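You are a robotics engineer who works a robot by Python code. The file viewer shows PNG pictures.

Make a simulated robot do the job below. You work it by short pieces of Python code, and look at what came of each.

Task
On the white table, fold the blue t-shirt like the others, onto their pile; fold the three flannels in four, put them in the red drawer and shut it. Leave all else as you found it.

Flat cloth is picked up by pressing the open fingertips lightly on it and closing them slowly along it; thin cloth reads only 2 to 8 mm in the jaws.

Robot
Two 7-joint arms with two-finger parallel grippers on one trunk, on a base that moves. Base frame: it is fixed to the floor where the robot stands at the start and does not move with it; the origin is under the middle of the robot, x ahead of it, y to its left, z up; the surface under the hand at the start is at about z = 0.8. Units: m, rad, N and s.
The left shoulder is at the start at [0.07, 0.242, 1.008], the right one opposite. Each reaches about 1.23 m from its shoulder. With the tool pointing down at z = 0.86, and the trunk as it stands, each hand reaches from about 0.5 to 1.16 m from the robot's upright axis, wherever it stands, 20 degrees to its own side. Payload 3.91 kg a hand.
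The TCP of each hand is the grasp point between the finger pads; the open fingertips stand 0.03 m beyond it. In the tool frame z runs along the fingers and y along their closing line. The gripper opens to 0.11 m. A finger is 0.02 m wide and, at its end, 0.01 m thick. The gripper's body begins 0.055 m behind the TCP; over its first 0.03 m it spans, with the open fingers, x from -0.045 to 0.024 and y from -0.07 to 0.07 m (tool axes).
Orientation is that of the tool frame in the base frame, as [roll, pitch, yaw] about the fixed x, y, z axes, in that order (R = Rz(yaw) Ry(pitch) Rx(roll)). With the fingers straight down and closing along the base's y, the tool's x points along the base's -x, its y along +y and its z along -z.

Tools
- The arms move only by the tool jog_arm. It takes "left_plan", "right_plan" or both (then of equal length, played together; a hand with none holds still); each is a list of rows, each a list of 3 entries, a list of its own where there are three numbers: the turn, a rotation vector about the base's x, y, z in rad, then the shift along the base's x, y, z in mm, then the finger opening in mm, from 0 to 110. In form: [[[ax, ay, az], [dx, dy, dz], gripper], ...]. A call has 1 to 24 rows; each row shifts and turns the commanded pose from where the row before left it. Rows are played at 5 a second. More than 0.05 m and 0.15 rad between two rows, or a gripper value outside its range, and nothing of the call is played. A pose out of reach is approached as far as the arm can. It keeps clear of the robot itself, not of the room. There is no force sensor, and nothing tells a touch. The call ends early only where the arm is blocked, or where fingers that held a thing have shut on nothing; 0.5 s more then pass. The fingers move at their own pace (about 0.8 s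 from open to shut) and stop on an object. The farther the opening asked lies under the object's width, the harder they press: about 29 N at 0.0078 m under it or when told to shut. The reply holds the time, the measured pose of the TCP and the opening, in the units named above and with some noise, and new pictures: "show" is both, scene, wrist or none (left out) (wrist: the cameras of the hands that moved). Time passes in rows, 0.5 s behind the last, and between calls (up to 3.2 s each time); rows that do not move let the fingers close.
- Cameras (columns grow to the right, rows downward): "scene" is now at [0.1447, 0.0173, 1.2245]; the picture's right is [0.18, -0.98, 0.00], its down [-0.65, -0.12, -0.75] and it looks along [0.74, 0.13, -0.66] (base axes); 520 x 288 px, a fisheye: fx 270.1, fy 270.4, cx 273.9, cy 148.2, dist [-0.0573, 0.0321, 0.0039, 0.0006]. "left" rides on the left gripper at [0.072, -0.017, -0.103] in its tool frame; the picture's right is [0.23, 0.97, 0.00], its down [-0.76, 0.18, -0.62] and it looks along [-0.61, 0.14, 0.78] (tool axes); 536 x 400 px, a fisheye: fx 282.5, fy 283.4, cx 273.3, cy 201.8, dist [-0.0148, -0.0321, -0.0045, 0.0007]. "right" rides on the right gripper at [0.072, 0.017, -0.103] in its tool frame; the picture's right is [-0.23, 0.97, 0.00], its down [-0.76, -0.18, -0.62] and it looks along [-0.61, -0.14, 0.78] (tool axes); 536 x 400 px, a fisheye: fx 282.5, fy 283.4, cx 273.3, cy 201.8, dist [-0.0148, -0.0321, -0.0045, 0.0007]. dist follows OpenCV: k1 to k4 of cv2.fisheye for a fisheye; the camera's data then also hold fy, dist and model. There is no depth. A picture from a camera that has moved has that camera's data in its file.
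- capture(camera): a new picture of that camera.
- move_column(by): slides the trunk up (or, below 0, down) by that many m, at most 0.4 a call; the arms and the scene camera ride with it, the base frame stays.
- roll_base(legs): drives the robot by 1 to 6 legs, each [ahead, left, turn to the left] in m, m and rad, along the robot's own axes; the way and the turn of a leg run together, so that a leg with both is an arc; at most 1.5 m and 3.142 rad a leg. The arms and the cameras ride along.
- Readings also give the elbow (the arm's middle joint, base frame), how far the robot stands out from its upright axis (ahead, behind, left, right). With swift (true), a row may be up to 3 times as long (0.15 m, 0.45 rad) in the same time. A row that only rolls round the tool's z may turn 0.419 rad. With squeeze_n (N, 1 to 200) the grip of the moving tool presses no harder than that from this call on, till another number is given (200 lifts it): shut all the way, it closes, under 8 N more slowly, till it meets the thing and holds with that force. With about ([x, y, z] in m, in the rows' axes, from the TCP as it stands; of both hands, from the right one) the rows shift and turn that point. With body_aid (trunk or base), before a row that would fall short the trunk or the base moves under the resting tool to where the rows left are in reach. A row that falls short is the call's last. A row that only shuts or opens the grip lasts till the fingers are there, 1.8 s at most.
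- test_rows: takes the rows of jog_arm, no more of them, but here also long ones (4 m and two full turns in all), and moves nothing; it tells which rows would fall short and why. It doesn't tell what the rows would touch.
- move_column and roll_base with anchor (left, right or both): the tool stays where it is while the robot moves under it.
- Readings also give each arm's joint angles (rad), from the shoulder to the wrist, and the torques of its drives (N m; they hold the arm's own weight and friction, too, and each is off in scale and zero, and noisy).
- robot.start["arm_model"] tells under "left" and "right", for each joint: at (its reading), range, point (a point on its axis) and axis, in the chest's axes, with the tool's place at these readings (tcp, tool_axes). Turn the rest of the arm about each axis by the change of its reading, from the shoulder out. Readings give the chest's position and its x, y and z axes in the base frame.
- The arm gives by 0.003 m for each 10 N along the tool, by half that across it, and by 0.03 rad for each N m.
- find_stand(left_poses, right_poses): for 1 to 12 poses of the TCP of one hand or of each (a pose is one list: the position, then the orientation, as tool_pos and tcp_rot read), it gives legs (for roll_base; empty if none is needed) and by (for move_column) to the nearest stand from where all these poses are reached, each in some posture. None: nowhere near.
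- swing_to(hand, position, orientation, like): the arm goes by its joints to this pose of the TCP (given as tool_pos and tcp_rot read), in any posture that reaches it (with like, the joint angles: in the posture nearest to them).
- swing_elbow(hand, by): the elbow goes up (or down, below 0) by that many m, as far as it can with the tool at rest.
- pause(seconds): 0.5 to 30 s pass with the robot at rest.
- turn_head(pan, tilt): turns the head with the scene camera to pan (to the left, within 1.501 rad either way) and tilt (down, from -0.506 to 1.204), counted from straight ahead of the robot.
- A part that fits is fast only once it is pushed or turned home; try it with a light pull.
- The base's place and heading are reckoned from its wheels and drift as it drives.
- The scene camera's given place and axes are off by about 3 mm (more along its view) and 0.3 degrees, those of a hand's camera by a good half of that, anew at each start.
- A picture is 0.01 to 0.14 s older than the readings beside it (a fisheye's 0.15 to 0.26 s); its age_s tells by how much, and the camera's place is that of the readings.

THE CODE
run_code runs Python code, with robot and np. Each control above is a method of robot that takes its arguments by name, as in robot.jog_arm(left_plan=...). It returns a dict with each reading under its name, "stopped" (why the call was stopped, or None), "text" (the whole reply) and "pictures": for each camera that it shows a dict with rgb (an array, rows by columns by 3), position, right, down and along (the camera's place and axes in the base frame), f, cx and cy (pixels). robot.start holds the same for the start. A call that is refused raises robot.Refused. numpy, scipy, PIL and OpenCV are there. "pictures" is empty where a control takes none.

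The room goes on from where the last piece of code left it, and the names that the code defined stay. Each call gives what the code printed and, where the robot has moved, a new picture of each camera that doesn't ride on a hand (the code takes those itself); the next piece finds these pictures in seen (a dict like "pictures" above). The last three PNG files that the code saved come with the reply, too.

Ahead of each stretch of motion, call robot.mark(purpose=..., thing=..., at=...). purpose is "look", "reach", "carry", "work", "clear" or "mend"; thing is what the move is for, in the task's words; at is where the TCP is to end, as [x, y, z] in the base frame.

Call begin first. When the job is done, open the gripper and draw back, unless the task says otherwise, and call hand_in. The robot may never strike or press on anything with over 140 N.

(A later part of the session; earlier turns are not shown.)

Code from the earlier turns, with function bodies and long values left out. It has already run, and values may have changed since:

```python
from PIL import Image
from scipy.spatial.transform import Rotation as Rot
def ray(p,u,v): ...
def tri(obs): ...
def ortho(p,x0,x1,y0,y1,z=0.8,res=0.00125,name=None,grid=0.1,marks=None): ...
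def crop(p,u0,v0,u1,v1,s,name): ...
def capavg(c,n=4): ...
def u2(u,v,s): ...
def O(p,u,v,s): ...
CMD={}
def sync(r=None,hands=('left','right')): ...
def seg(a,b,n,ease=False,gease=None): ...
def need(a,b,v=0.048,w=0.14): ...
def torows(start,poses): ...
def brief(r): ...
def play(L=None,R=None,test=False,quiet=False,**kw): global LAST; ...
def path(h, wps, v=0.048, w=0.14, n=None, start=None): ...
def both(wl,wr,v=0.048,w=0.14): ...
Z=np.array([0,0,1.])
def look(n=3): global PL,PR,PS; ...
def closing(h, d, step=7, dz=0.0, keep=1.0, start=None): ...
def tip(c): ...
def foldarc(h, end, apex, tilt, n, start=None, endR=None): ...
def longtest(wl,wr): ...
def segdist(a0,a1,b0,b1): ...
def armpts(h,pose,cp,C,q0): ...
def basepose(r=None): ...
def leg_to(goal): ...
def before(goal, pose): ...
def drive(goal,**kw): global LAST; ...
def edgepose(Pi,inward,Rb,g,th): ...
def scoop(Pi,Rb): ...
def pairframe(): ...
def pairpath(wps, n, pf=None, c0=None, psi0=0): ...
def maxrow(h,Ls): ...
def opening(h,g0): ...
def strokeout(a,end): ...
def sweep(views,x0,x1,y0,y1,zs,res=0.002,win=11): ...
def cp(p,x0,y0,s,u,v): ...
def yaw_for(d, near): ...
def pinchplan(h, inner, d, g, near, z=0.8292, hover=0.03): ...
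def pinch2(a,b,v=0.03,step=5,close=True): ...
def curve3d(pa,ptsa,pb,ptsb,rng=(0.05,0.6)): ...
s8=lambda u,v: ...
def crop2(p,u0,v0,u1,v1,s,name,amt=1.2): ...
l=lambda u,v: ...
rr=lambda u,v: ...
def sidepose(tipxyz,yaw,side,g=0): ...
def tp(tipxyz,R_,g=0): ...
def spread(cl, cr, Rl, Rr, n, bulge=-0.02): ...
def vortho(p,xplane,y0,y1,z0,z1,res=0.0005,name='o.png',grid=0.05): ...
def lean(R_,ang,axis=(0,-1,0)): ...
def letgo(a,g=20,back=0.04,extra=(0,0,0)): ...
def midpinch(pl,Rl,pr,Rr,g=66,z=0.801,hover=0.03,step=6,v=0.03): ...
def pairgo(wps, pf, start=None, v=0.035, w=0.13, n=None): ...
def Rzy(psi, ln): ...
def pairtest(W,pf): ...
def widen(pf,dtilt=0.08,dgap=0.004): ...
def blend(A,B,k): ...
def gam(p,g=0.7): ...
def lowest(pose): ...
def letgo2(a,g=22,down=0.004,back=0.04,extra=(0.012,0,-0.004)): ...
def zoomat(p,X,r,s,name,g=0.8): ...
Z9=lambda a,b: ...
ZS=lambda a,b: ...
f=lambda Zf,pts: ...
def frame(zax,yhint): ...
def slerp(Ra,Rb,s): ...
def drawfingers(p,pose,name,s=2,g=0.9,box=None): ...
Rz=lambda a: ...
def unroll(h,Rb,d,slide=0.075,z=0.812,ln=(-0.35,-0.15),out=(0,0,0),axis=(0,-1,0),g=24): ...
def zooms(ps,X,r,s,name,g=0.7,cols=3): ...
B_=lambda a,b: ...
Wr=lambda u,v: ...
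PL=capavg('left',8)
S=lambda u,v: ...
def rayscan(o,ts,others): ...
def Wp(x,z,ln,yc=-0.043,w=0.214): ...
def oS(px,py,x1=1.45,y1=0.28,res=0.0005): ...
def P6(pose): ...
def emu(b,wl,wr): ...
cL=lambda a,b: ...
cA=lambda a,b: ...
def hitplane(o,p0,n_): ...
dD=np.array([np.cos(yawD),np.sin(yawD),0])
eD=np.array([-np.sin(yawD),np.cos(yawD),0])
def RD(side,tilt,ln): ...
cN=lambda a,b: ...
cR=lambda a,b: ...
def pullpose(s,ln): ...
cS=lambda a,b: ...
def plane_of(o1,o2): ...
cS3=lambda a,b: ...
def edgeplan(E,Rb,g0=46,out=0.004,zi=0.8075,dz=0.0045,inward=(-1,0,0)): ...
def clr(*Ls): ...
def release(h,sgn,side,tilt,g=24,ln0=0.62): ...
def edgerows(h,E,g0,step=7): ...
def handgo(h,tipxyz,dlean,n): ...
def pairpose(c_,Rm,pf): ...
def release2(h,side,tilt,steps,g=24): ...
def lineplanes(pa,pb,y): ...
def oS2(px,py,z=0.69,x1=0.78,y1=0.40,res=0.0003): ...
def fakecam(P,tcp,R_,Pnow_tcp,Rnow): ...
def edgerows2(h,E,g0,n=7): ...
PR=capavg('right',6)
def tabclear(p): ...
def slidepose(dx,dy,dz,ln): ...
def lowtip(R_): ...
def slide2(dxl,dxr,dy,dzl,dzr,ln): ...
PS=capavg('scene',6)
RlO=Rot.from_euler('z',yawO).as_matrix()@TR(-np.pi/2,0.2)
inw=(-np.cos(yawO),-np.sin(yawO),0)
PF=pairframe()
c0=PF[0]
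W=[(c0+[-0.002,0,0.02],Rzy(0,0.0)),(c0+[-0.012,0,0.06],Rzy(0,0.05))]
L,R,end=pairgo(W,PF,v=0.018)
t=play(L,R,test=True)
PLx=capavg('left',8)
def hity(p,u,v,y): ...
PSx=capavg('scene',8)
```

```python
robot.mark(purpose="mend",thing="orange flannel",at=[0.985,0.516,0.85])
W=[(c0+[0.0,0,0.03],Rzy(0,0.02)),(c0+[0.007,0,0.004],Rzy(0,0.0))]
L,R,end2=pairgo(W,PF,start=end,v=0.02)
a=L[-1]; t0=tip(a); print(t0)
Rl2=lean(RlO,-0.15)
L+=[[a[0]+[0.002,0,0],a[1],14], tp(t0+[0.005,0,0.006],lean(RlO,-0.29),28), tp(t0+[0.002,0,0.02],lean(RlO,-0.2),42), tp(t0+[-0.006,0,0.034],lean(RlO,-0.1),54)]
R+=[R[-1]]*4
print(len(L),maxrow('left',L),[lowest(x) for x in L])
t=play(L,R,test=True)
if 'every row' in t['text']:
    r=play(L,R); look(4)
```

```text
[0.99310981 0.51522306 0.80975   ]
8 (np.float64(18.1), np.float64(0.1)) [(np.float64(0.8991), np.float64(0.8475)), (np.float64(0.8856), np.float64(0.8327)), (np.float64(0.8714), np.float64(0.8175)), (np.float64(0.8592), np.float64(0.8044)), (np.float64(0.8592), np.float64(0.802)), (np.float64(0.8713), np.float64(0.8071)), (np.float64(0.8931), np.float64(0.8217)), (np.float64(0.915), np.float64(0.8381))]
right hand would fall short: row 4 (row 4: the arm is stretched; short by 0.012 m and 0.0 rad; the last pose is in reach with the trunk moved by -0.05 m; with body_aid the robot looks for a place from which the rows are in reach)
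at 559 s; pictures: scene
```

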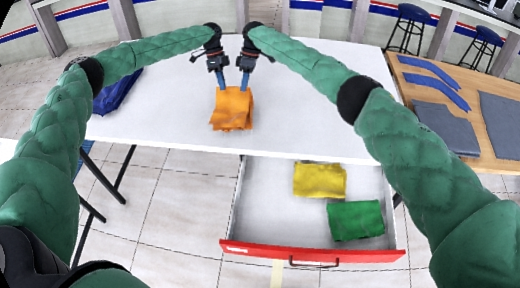

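```python
W=[(c0+[-0.001,0,0.03],Rzy(0,0.0)),(c0+[0.005,0,0.004],Rzy(0,-0.06))]
L,R,end2=pairgo(W,PF,start=end,v=0.02)
a=L[-1]; t0=tip(a); print(t0)
L+=[[a[0]+[0.002,0,0.001],a[1],14], tp(t0+[0.005,0,0.006],lean(RlO,-0.26),28), tp(t0+[0.002,0,0.02],lean(RlO,-0.19),42), tp(t0+[-0.006,0,0.034],lean(RlO,-0.1),54)]
R+=[R[-1]]*4
print(len(L),maxrow('left',L),[lowest(x) for x in L])
t=play(L,R,test=True)
if 'every row' in t['text']:
    r=play(L,R); look(4)
```

```text
[0.99112121 0.51522306 0.80987024]
8 (np.float64(17.9), np.float64(0.09)) [(np.float64(0.8996), np.float64(0.8472)), (np.float64(0.8868), np.float64(0.8323)), (np.float64(0.8748), np.float64(0.8175)), (np.float64(0.8647), np.float64(0.8051)), (np.float64(0.8657), np.float64(0.804)), (np.float64(0.8741), np.float64(0.8079)), (np.float64(0.894), np.float64(0.8221)), (np.float64(0.9152), np.float64(0.8382))]
every row is in reach
left [0.9875, 0.5211, 0.8728] err mm [-0.4 -0.1 -0.3] rad [-0.001  0.001 -0.001] grip 0.0542 q [1.377, 0.695, -1.71, 1.278, 1.721, -1.234, -0.969] tau [48.43, 5.57, 17.96, 1.36, 0.83, -0.26, 0.02] elb [0.586, 0.808, 1.218]
right [0.9952, 0.4325, 0.8384] err mm [-0.6 -1.8  0.1] rad [0.001 0.002 0.001] grip 0.0102 q [1.182, -0.147, -1.267, 0.571, 1.393, -1.543, -0.941] tau [61.64, -8.43, 7.83, 9.82, 0.35, -0.48, -0.33] elb [0.63, 0.117, 1.116]
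t 562.1 stopped None chest [0.0853, 0.2672, 1.3065]
at 562 s; pictures: scene, l.png, r.png, s.png
```

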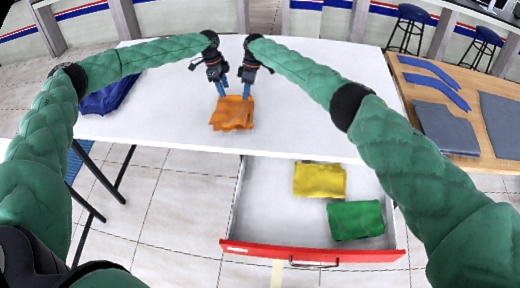

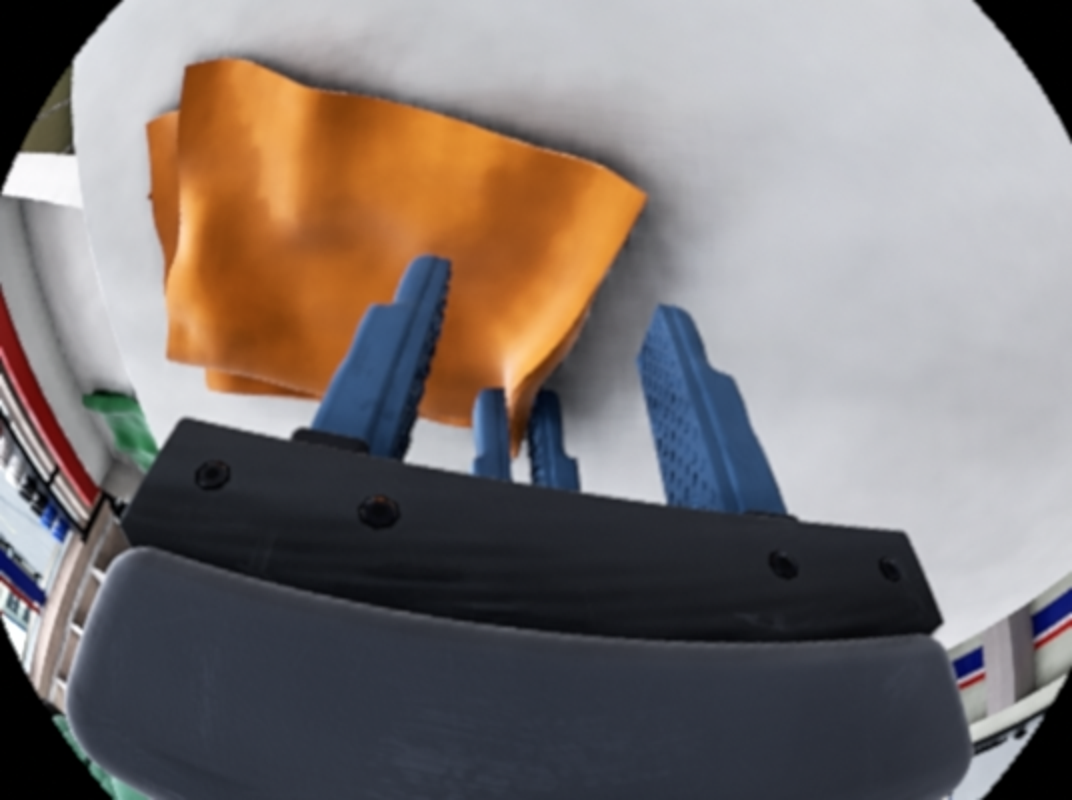

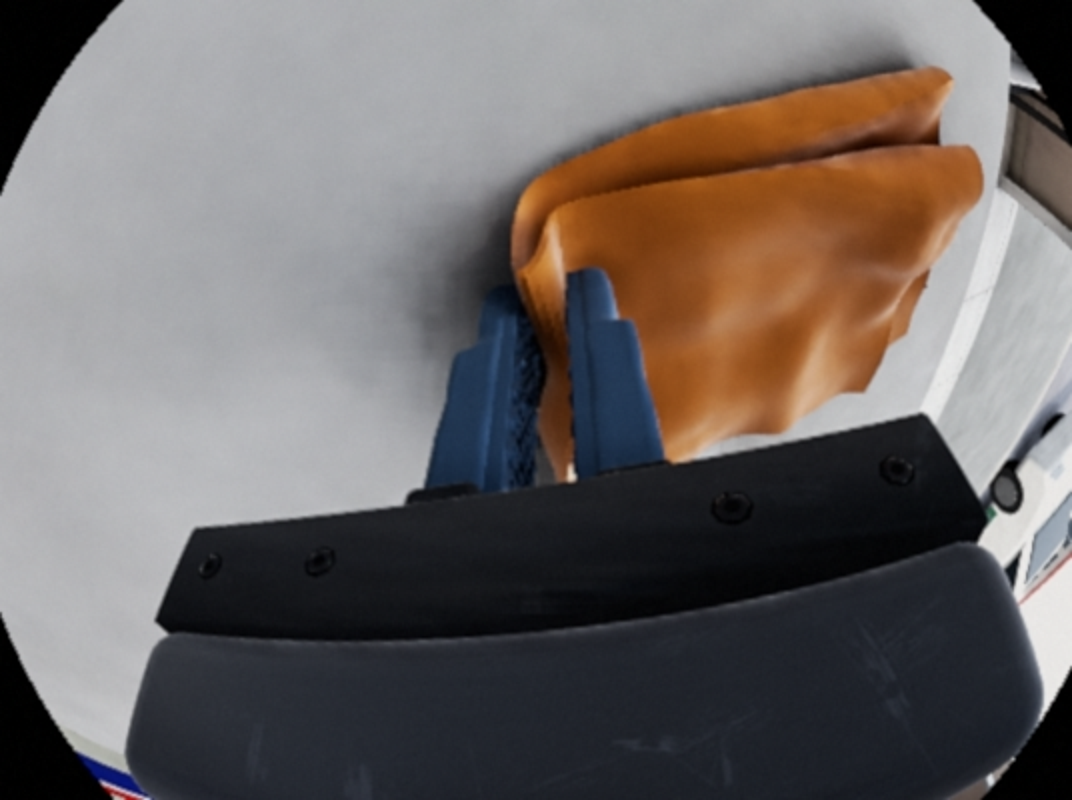

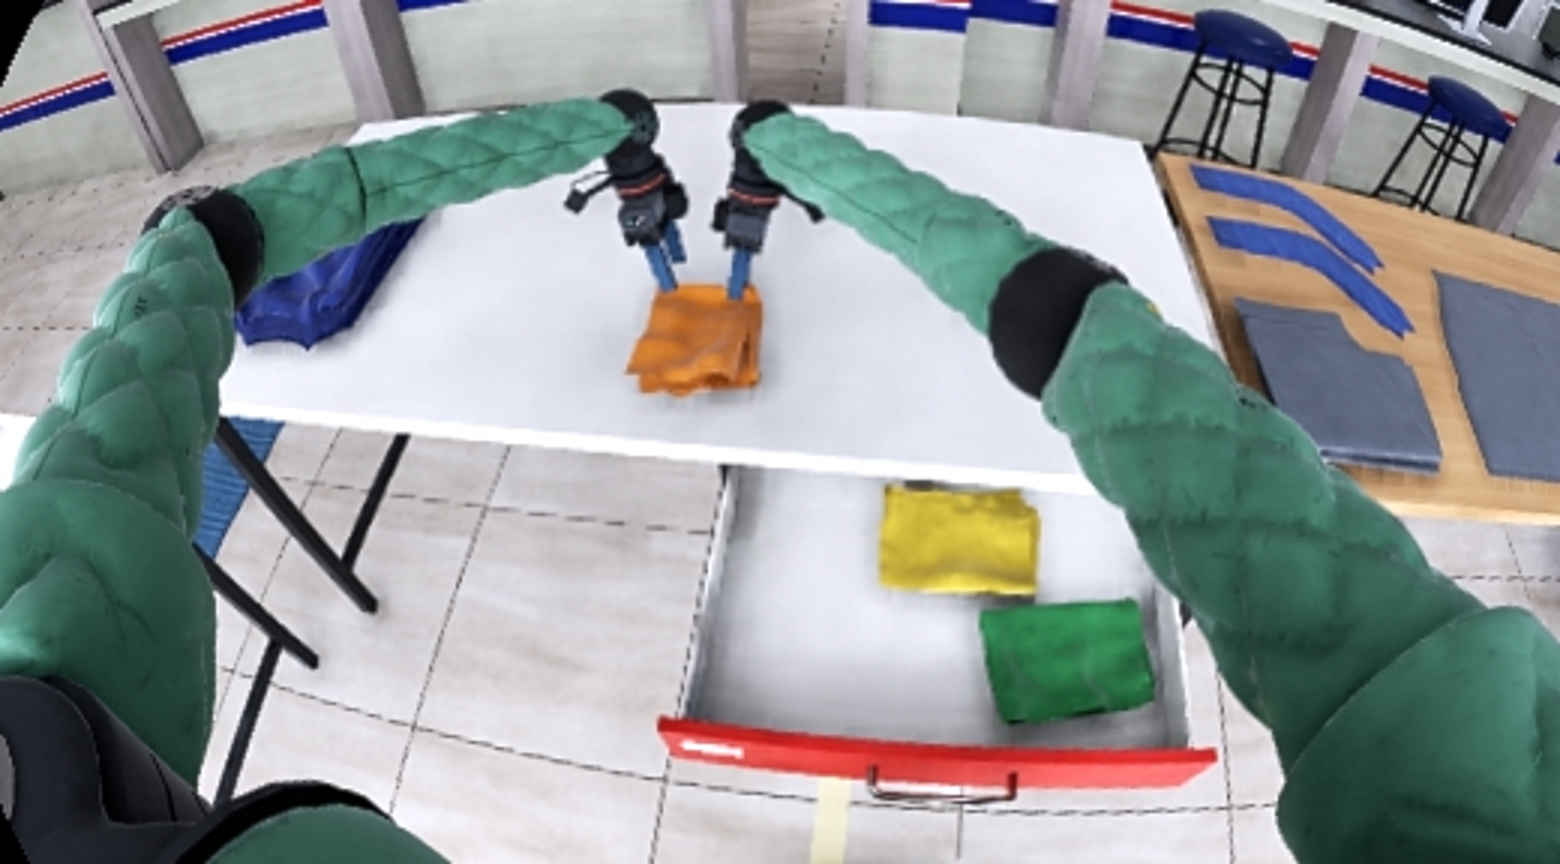

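```python
ims=[ortho(p,0.79,1.07,0.35,0.6,z=0.811,res=0.0004,grid=0.02) for p in (PL,PR)]
W=Image.new('RGB',(1250,700))
for i,I in enumerate(ims): W.paste(I,(i*625,0))
W.save('o.png')
print(tri([O(PL,646,194,2),O(PS,654,290,3)]))
print(tri([O(PL,186,67,2),O(PR,864,392,2)]))
print(tri([O(PL,147,124,2),O(PR,906,336,2)]))
print(tri([O(PL,168,358,2),O(PR,978,152,2)]))
print(tri([O(PL,208,389,2),O(PR,948,72,2)]))
print(tip(CMD['right']))
```

```text
(array([0.99954927, 0.54620963, 0.8126062 ]), [array([-2.7, -7.2]), array([ 0.8, -0.8])])
(array([0.84172792, 0.55361901, 0.808947  ]), [array([-0.8,  0.4]), array([-0.6, -0. ])])
(array([0.81652189, 0.52793133, 0.80675644]), [array([-0.8,  0.4]), array([-0.7, -0.1])])
(array([0.82129134, 0.41621595, 0.82534213]), [array([ 0.2, -0.1]), array([0.3, 0.1])])
(array([0.83358471, 0.38721185, 0.81543639]), [array([ 0.3, -0.2]), array([0.5, 0.1])])
[0.98710291 0.43992311 0.81012976]
at 562 s; pictures: o.png
```

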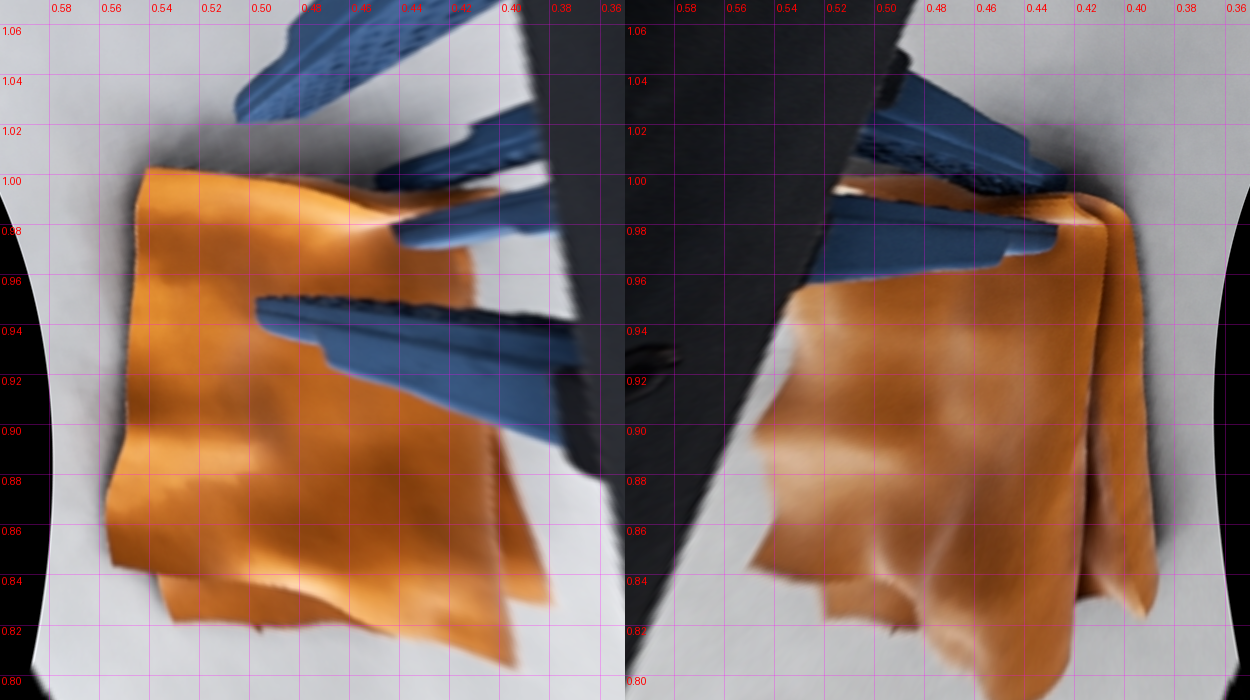

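```python
gL=49
EL=edgeplan([1.001,0.514],RlO,g0=gL,out=0.005,zi=0.8066,dz=0.0036,inward=inw)
L=seg(CMD['left'],EL(gL,0.012),2)+[EL(gL,0.003),EL(gL)]+[EL(g) for g in np.linspace(gL,12,8)[1:]]
p=EL(12); L.append([p[0],p[1],0])
print(maxrow('left',L),[lowest(x) for x in L[3:]])
t=play(L,None,test=True)
if 'every row' in t['text']:
    robot.mark(purpose="mend",thing="orange flannel",at=[0.972,0.52,0.833])
    r=play(L,None); look(4)
```

```text
(np.float64(13.7), np.float64(0.071)) [(np.float64(0.878), np.float64(0.8003)), (np.float64(0.8773), np.float64(0.8002)), (np.float64(0.8764), np.float64(0.8001)), (np.float64(0.8753), np.float64(0.7999)), (np.float64(0.8736), np.float64(0.7997)), (np.float64(0.8712), np.float64(0.7994)), (np.float64(0.867), np.float64(0.799)), (np.float64(0.8609), np.float64(0.7985)), (np.float64(0.8609), np.float64(0.8001))]
every row is in reach
left [0.9707, 0.5185, 0.8338] err mm [-0.5 -0.6  0.7] rad [-0.004 -0.004  0.002] grip 0.004 q [1.326, 0.644, -1.705, 1.173, 1.82, -1.349, -1.018] tau [47.21, 6.77, 15.45, 1.63, 0.77, -0.54, 0.13] elb [0.595, 0.784, 1.192]
right [0.995, 0.4326, 0.8384] err mm [-0.8 -1.7  0.1] rad [0.    0.002 0.003] grip 0.01 q [1.182, -0.147, -1.267, 0.569, 1.393, -1.543, -0.941] tau [62.59, -7.1, 8.07, 8.29, 0.29, -0.32, -0.18] elb [0.63, 0.117, 1.116]
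t 569.7 stopped None chest [0.0852, 0.2669, 1.3063]
at 570 s; pictures: scene, l.png, r.png, s.png
```

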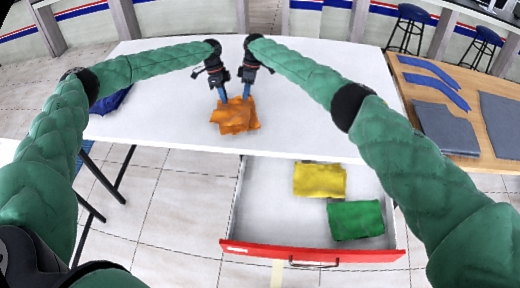

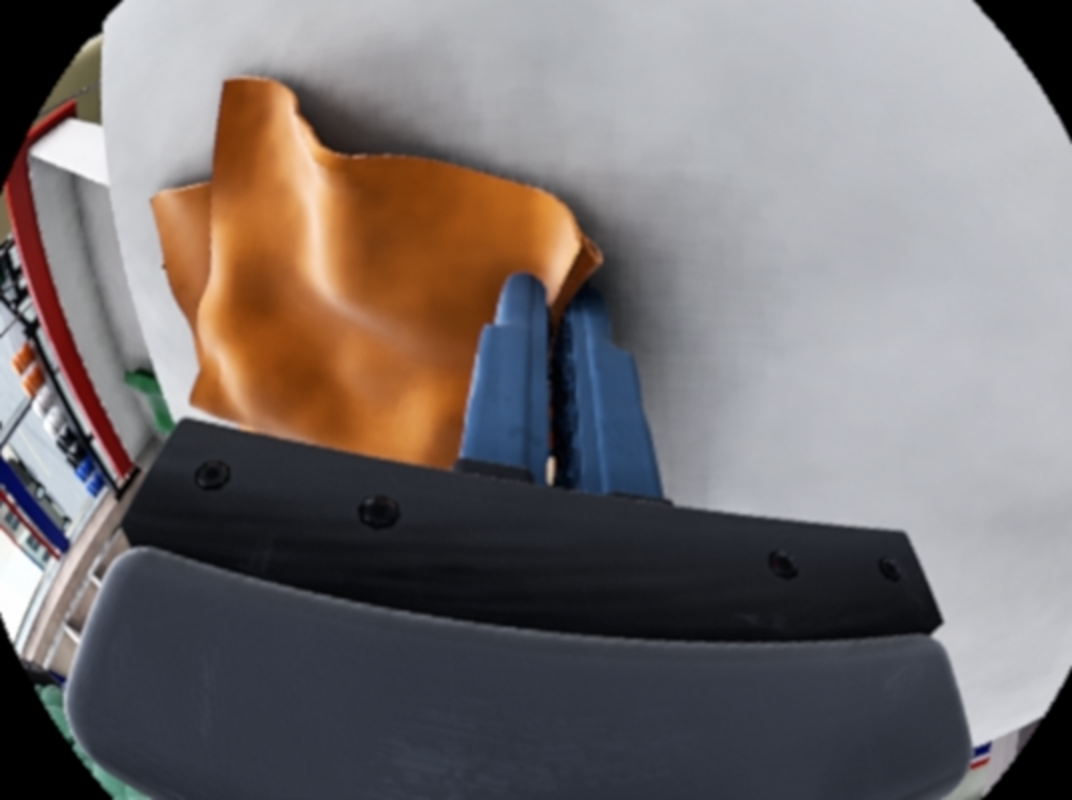

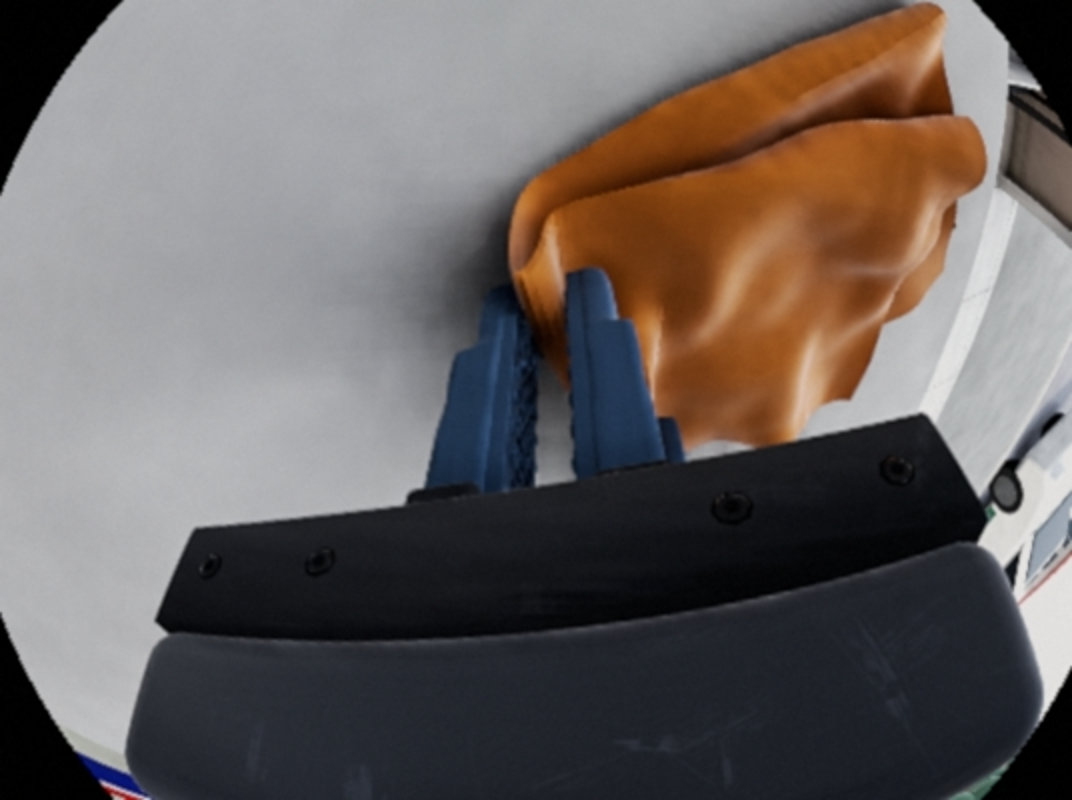

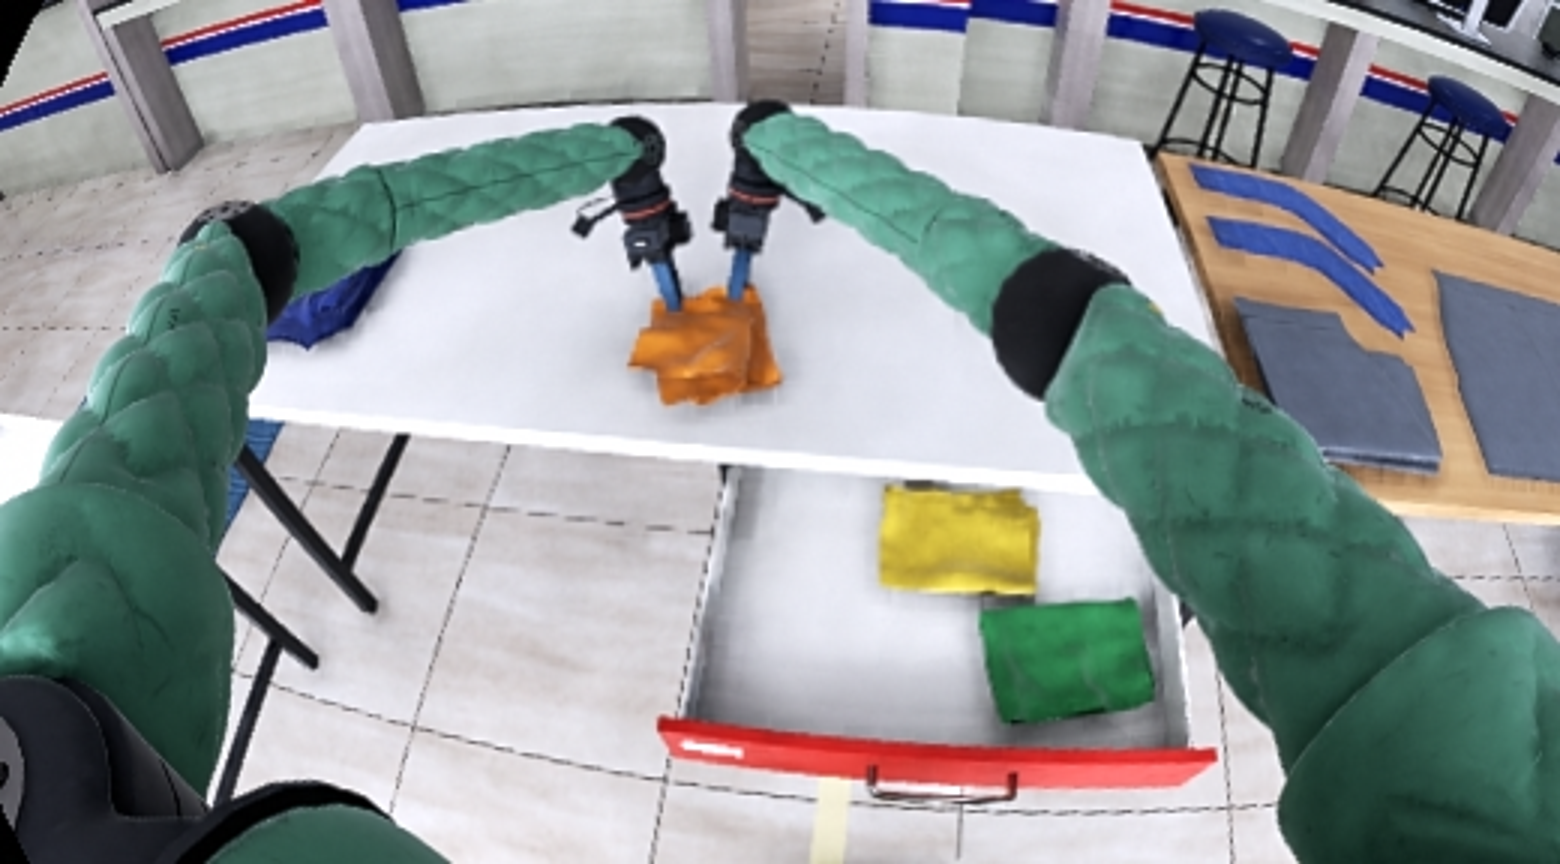

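```python
def pw(c,ln,dz=0.006,half=0.038,psi=0.0,dx=0.0,tilt=0.2):
    Rz=Rot.from_euler('z',psi).as_matrix(); c=np.array(c,float)
    return tp(c+Rz@(eD*half-Z*dz-dD*dx),Rz@RD(-1,tilt,-ln),0),tp(c+Rz@(-eD*half+Z*dz+dD*dx),Rz@RD(1,tilt,-ln),0)
a,b=tip(CMD['left']),tip(CMD['right']); print(a,b,np.linalg.norm(a-b))
cc=(a+b)/2
W=[pw(cc+[-0.004,0,0.035],0.3,dz=0.004,dx=0.008,half=0.0375,psi=0.06),pw(cc+[-0.04,-0.005,0.11],0.25,dx=0.002,psi=0.06),pw([0.875,0.46,0.985],0.2,psi=0.05),pw([0.83,0.445,1.0],0.2,psi=0.04)]
L,R=both([w[0] for w in W],[w[1] for w in W],v=0.03)
print(len(L),maxrow('left',L),maxrow('right',R),[round(float(np.linalg.norm(tip(l)-tip(r_))),4) for l,r_ in zip(L,R)])
t=play(L,R,test=True)
if 'every row' in t['text']:
    robot.mark(purpose="carry",thing="orange flannel",at=[0.62,0.31,0.735])
    r=play(L,R); look(4)
```

```text
[0.96326279 0.51286754 0.8048    ] [0.98710291 0.43992311 0.81012976] 0.0769262566227777
11 (np.float64(25.5), np.float64(0.016)) (np.float64(27.2), np.float64(0.015)) [0.0769, 0.0769, 0.0767, 0.0765, 0.0763, 0.0762, 0.0763, 0.0763, 0.0763, 0.0766, 0.0769]
every row is in reach
left [0.8353, 0.4887, 1.0221] err mm [-0.3 -0.3 -0.7] rad [ 0.    -0.003  0.001] grip 0.0036 q [1.522, 0.895, -1.677, 1.768, 1.782, -1.396, -0.681] tau [40.52, 2.84, 18.95, 1.85, 0.8, -0.22, 0.13] elb [0.525, 0.89, 1.285]
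right [0.8357, 0.3996, 1.0342] err mm [-0.4 -1.5 -0.6] rad [ 0.005  0.    -0.003] grip 0.01 q [1.189, 0.209, -1.203, 1.517, 1.428, -1.693, -0.351] tau [58.37, -2.57, 16.37, 8.08, 0.32, -0.18, -0.09] elb [0.632, -0.075, 1.12]
t 573.3 stopped None chest [0.0839, 0.2662, 1.306]
at 575 s; pictures: scene, l.png, r.png, s.png
```

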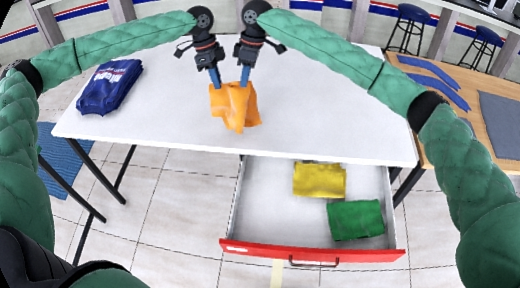

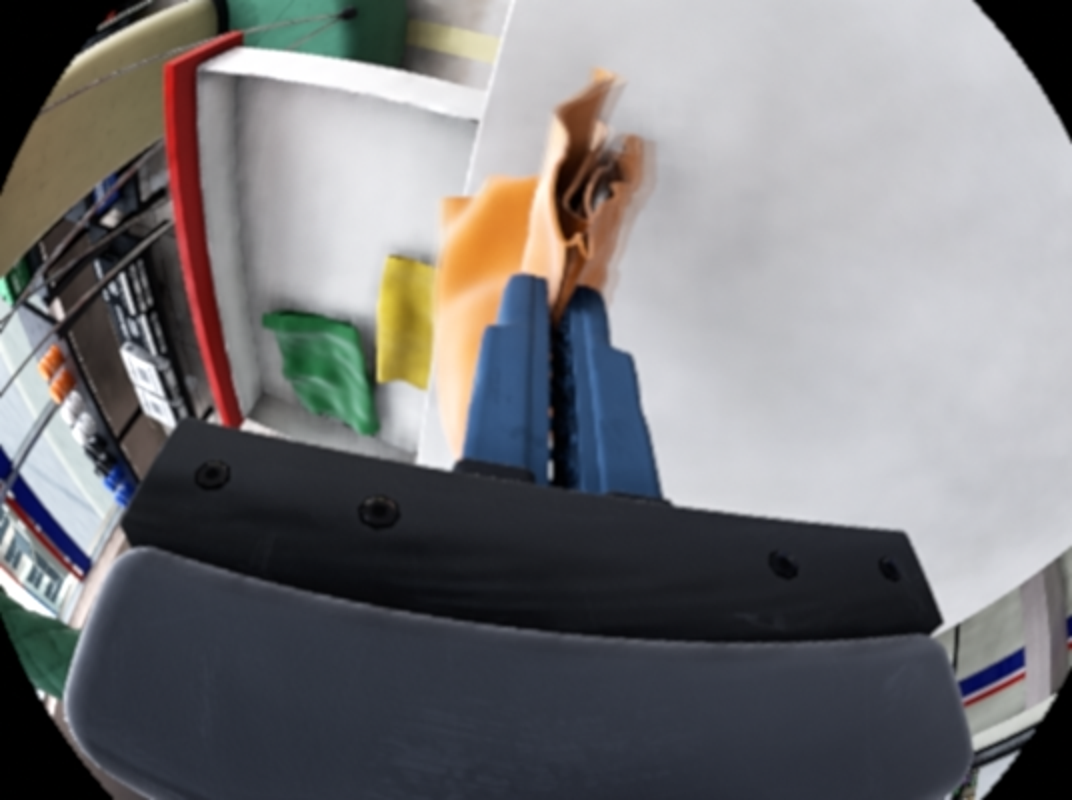

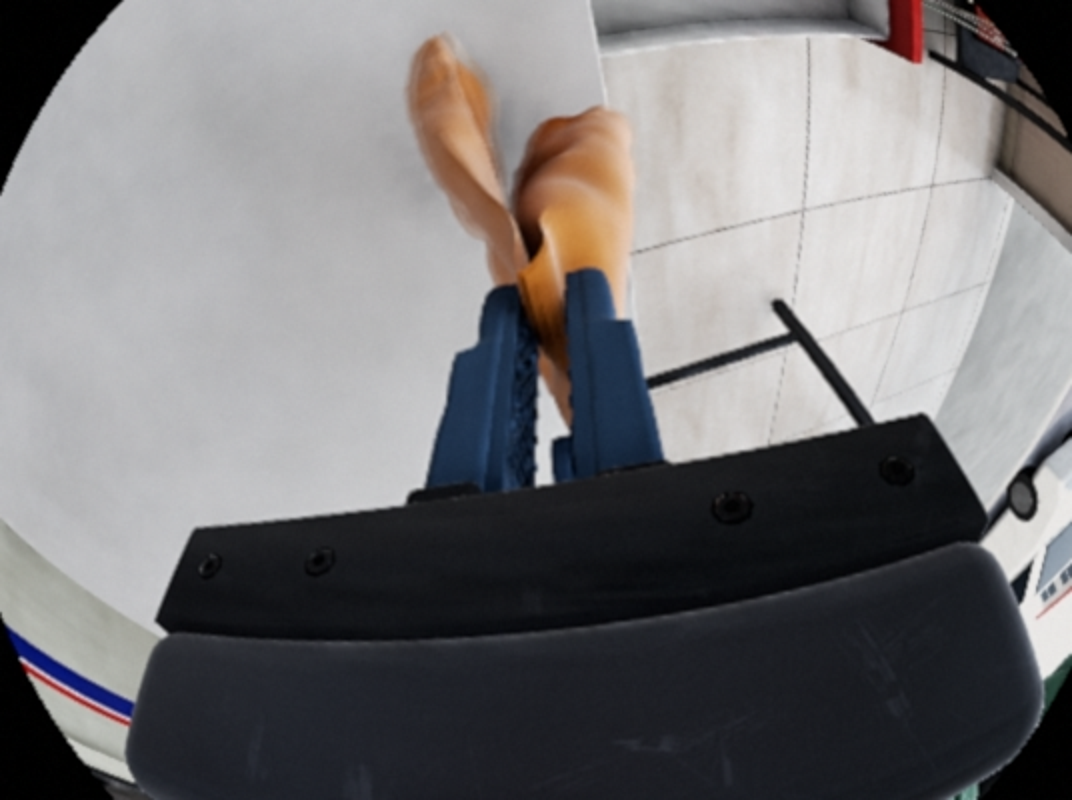

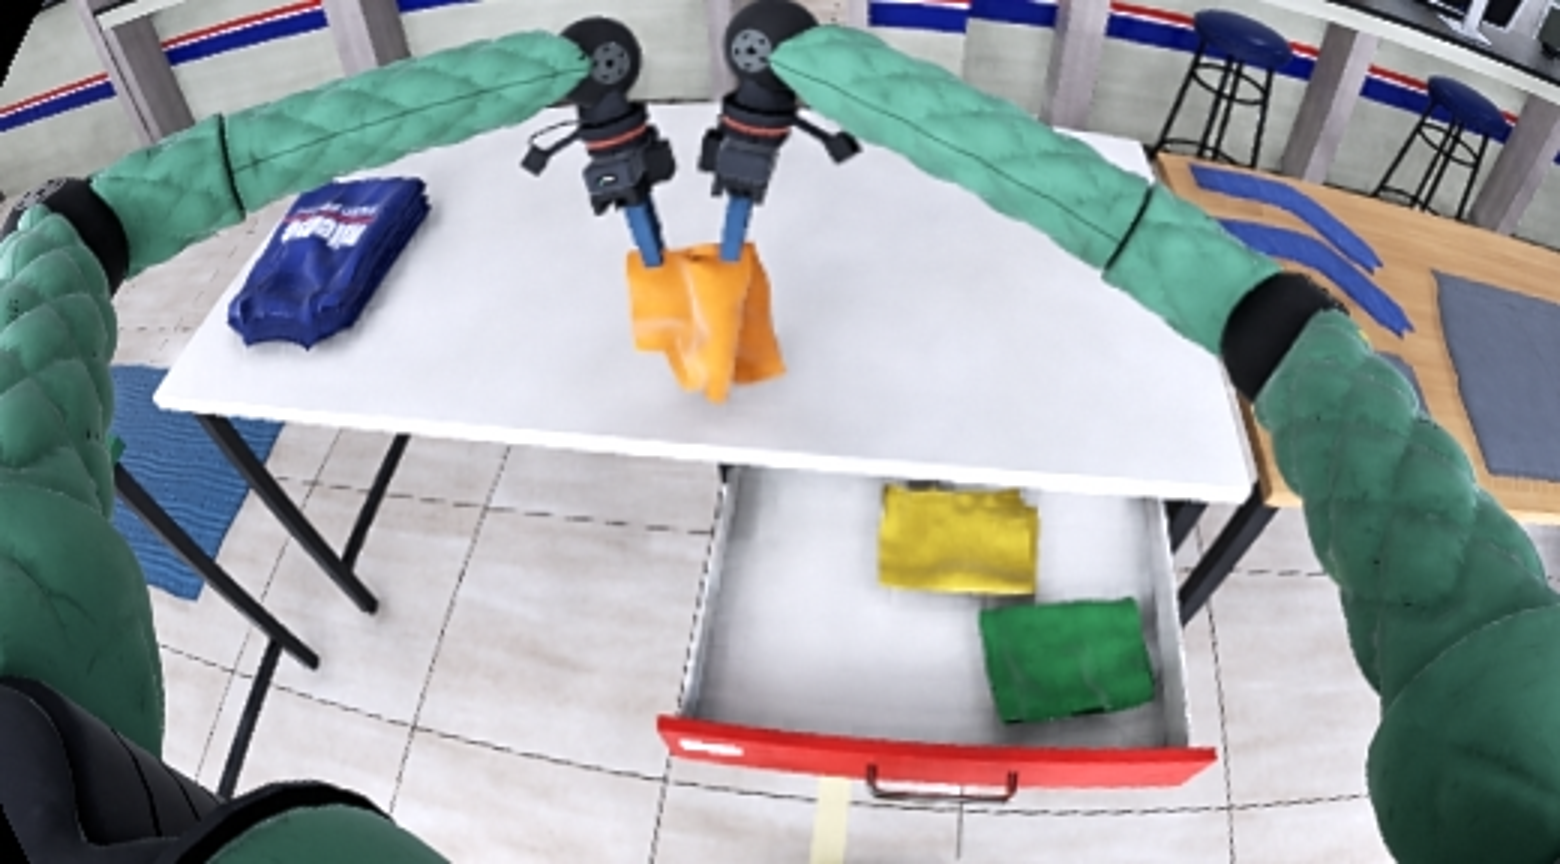

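```python
PL=capavg('left',4);PR=capavg('right',4);PS=capavg('scene',6)
crop(PL,205,20,345,170,7,'l.png');crop(PR,190,5,330,165,6,'r.png');crop(PS,195,65,275,145,11,'s.png')
```

```text
at 575 s; pictures: l.png, r.png, s.png
```

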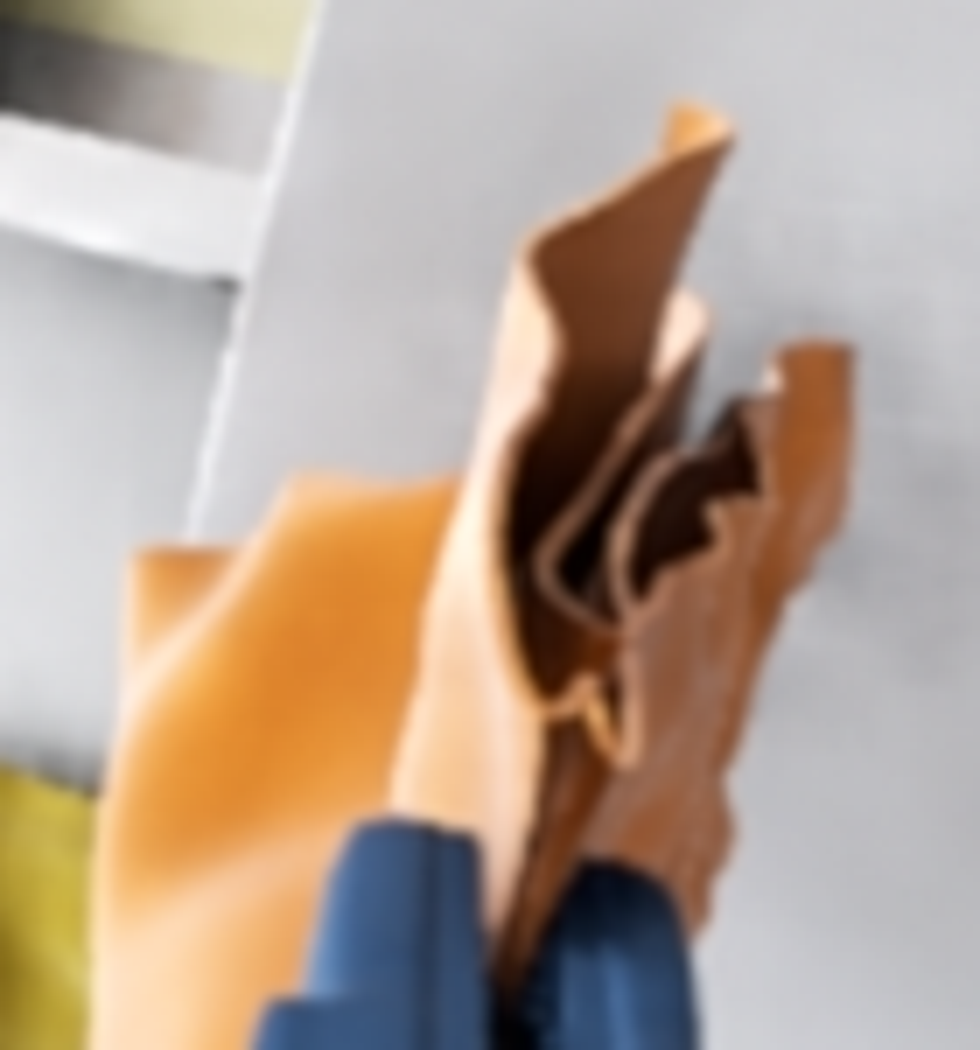

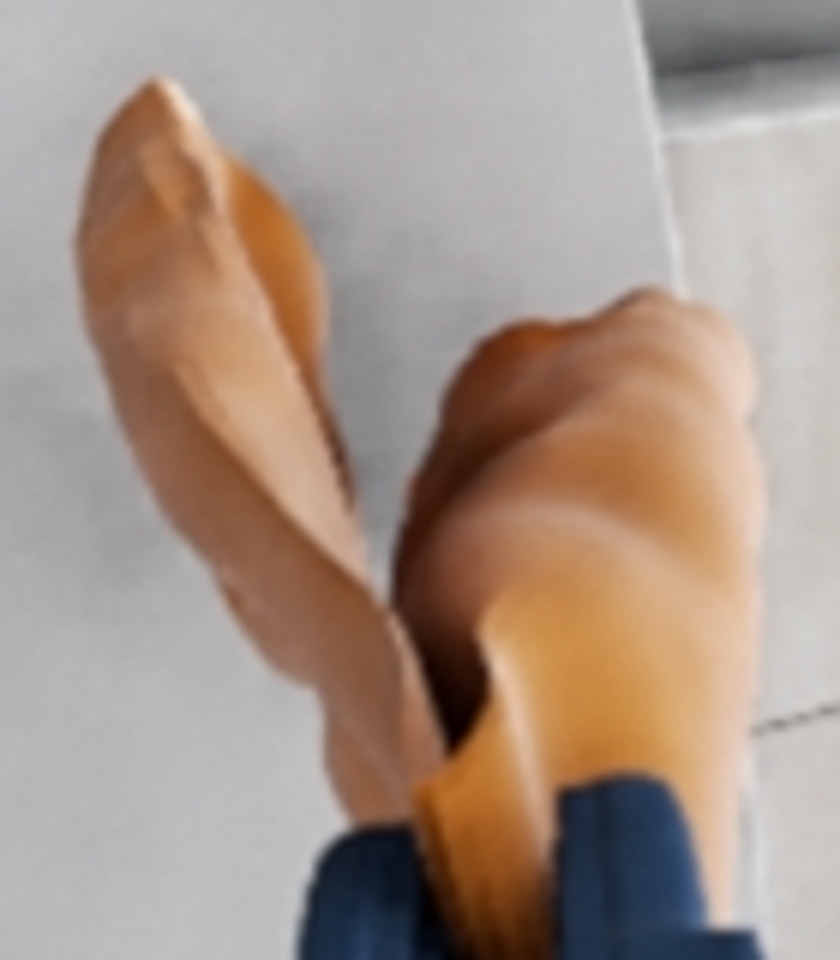

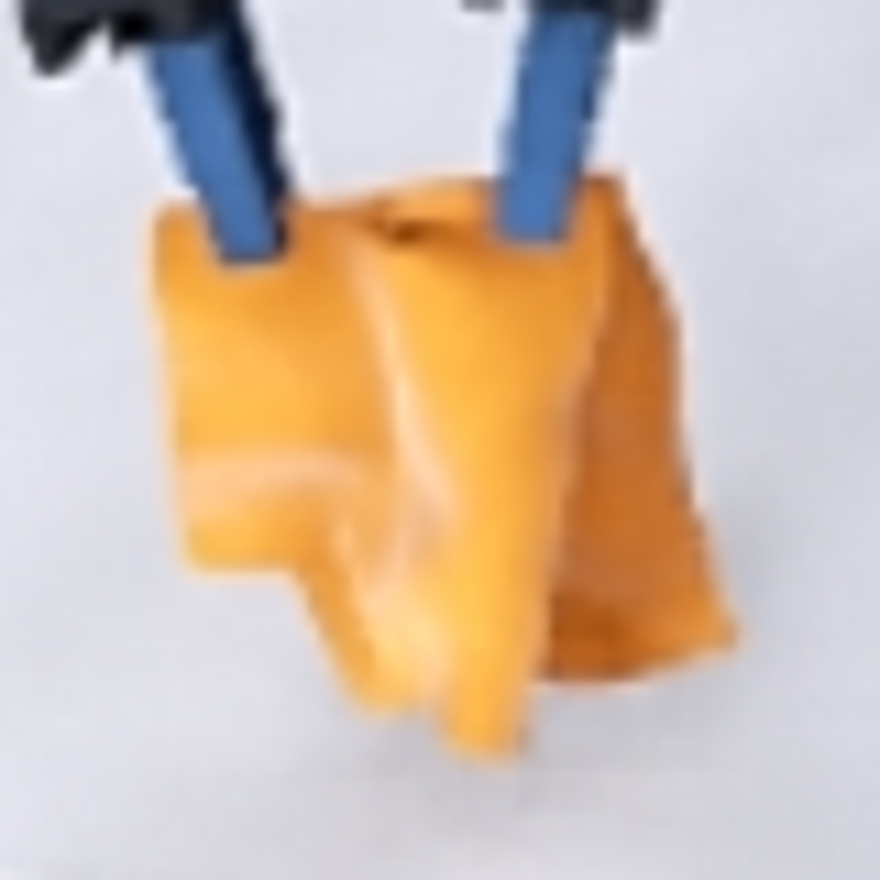

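```python
import linecache,re
keys=sorted([k for k in linecache.cache if k.startswith('code')],key=lambda s:int(s[4:]))
print(len(keys),keys[:3],keys[-3:])
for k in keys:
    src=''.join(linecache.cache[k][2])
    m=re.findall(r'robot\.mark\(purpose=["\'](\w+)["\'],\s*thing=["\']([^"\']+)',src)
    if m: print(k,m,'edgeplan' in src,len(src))
```

```text
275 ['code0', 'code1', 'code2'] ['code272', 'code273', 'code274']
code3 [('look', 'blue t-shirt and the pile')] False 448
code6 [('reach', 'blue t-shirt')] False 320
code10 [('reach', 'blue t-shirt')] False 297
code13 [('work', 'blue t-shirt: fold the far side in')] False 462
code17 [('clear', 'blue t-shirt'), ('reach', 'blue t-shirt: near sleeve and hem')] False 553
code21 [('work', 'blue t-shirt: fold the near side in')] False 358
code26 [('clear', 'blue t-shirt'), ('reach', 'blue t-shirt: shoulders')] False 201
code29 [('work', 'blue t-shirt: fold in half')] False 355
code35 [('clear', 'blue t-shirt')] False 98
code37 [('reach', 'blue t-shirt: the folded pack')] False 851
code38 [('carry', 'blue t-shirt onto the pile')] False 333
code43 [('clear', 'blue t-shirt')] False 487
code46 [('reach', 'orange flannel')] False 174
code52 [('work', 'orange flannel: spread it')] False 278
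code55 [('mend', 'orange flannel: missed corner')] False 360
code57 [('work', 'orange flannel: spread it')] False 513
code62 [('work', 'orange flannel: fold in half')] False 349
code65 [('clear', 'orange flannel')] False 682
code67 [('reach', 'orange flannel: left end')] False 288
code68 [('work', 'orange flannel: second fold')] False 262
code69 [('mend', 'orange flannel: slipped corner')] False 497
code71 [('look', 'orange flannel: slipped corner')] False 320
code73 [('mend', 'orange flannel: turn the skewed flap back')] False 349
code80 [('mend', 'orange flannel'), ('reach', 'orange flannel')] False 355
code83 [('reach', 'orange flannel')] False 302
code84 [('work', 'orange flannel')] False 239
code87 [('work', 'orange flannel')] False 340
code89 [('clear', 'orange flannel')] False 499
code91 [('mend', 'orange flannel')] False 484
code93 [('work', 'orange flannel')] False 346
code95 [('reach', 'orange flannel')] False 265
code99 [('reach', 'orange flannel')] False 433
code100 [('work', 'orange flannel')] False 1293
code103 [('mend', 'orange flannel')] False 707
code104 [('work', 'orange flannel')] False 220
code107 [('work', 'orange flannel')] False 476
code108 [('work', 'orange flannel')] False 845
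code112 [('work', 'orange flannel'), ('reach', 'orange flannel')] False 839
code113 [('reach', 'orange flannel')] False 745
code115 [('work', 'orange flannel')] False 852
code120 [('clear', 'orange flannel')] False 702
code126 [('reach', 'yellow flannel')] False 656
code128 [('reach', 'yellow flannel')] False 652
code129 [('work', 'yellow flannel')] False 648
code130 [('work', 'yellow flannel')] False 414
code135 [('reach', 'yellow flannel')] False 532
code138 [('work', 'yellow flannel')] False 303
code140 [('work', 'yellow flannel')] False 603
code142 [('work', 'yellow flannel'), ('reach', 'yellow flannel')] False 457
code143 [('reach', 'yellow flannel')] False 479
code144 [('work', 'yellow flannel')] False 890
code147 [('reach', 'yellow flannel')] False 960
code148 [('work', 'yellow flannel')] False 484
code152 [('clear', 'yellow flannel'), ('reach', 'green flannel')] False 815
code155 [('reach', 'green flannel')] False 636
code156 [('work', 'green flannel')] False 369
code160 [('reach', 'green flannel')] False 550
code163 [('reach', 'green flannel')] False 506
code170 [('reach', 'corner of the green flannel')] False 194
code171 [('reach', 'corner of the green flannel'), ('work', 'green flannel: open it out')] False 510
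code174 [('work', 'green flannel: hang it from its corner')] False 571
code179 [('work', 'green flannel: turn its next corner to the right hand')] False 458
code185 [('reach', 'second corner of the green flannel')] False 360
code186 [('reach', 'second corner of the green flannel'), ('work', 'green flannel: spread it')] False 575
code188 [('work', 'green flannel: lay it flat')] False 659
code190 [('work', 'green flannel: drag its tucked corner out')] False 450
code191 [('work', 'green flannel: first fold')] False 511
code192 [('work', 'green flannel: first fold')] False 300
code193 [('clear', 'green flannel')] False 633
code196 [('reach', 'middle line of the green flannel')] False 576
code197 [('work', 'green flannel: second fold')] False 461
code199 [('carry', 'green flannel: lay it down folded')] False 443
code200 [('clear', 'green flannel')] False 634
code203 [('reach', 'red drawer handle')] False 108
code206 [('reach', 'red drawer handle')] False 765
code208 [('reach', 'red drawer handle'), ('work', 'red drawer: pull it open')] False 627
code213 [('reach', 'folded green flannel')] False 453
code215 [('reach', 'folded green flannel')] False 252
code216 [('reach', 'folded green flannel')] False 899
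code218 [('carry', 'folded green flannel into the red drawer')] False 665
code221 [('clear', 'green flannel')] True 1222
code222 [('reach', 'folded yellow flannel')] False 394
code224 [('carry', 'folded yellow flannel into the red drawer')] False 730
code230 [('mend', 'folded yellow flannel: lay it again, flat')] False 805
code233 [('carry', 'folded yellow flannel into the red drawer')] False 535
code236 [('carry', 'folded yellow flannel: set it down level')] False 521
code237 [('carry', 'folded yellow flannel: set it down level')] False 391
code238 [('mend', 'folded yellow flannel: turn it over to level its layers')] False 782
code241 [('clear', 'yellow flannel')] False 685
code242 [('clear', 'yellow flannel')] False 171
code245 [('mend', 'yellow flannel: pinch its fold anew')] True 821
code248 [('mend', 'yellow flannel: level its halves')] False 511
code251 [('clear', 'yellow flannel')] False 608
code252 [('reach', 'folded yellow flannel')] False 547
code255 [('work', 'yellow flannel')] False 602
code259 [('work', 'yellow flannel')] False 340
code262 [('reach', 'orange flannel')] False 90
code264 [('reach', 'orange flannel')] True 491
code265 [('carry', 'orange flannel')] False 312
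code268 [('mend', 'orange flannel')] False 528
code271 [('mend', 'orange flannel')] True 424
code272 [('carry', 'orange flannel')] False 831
at 575 s; pictures: none, as the robot has not moved
```

```python
yO=0.305
W=[pw([0.81,0.36,0.995],0.35,dz=0.012,half=0.0362,psi=0.03),pw([0.80,yO,0.965],0.55,dz=0.0135,half=0.0358,psi=0.03),
   pw([0.815,yO,0.935],0.6,dz=0.013,dx=0.002,half=0.0358,psi=0.03),pw([0.875,yO,0.893],0.62,dz=0.010,dx=0.008,half=0.0358,psi=0.03),
   pw([0.93,yO,0.853],0.62,dz=0.005,dx=0.012,half=0.0358,psi=0.03),pw([0.975,yO,0.824],0.62,dz=0.001,dx=0.0135,half=0.0358,psi=0.03)]
L,R=both([w[0] for w in W],[w[1] for w in W],v=0.03)
print(len(L),maxrow('left',L),maxrow('right',R),[round(float(np.linalg.norm(tip(l)-tip(r_))),4) for l,r_ in zip(L,R)],lowest(L[-1]),lowest(R[-1]))
t=play(L,R,test=True)
if 'every row' in t['text']:
    robot.mark(purpose="mend",thing="orange flannel: lay it down to take it anew",at=[0.99,yO,0.85])
    r=play(L,R); look(4)
```

```text
16 (np.float64(25.0), np.float64(0.077)) (np.float64(27.9), np.float64(0.083)) [0.0788, 0.0809, 0.0833, 0.0844, 0.085, 0.0844, 0.0753, 0.0746, 0.0759, 0.0765, 0.0768, 0.0769, 0.0769, 0.0769, 0.0767, 0.0765] (np.float64(0.8462), np.float64(0.8156)) (np.float64(0.8482), np.float64(0.8176))
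right hand would fall short: row 16 (row 16: the arm is stretched; short by 0.003 m and 0.0 rad; the last pose is in reach with the trunk moved by -0.05 m; with body_aid the robot looks for a place from which the rows are in reach)
at 575 s; pictures: scene
```

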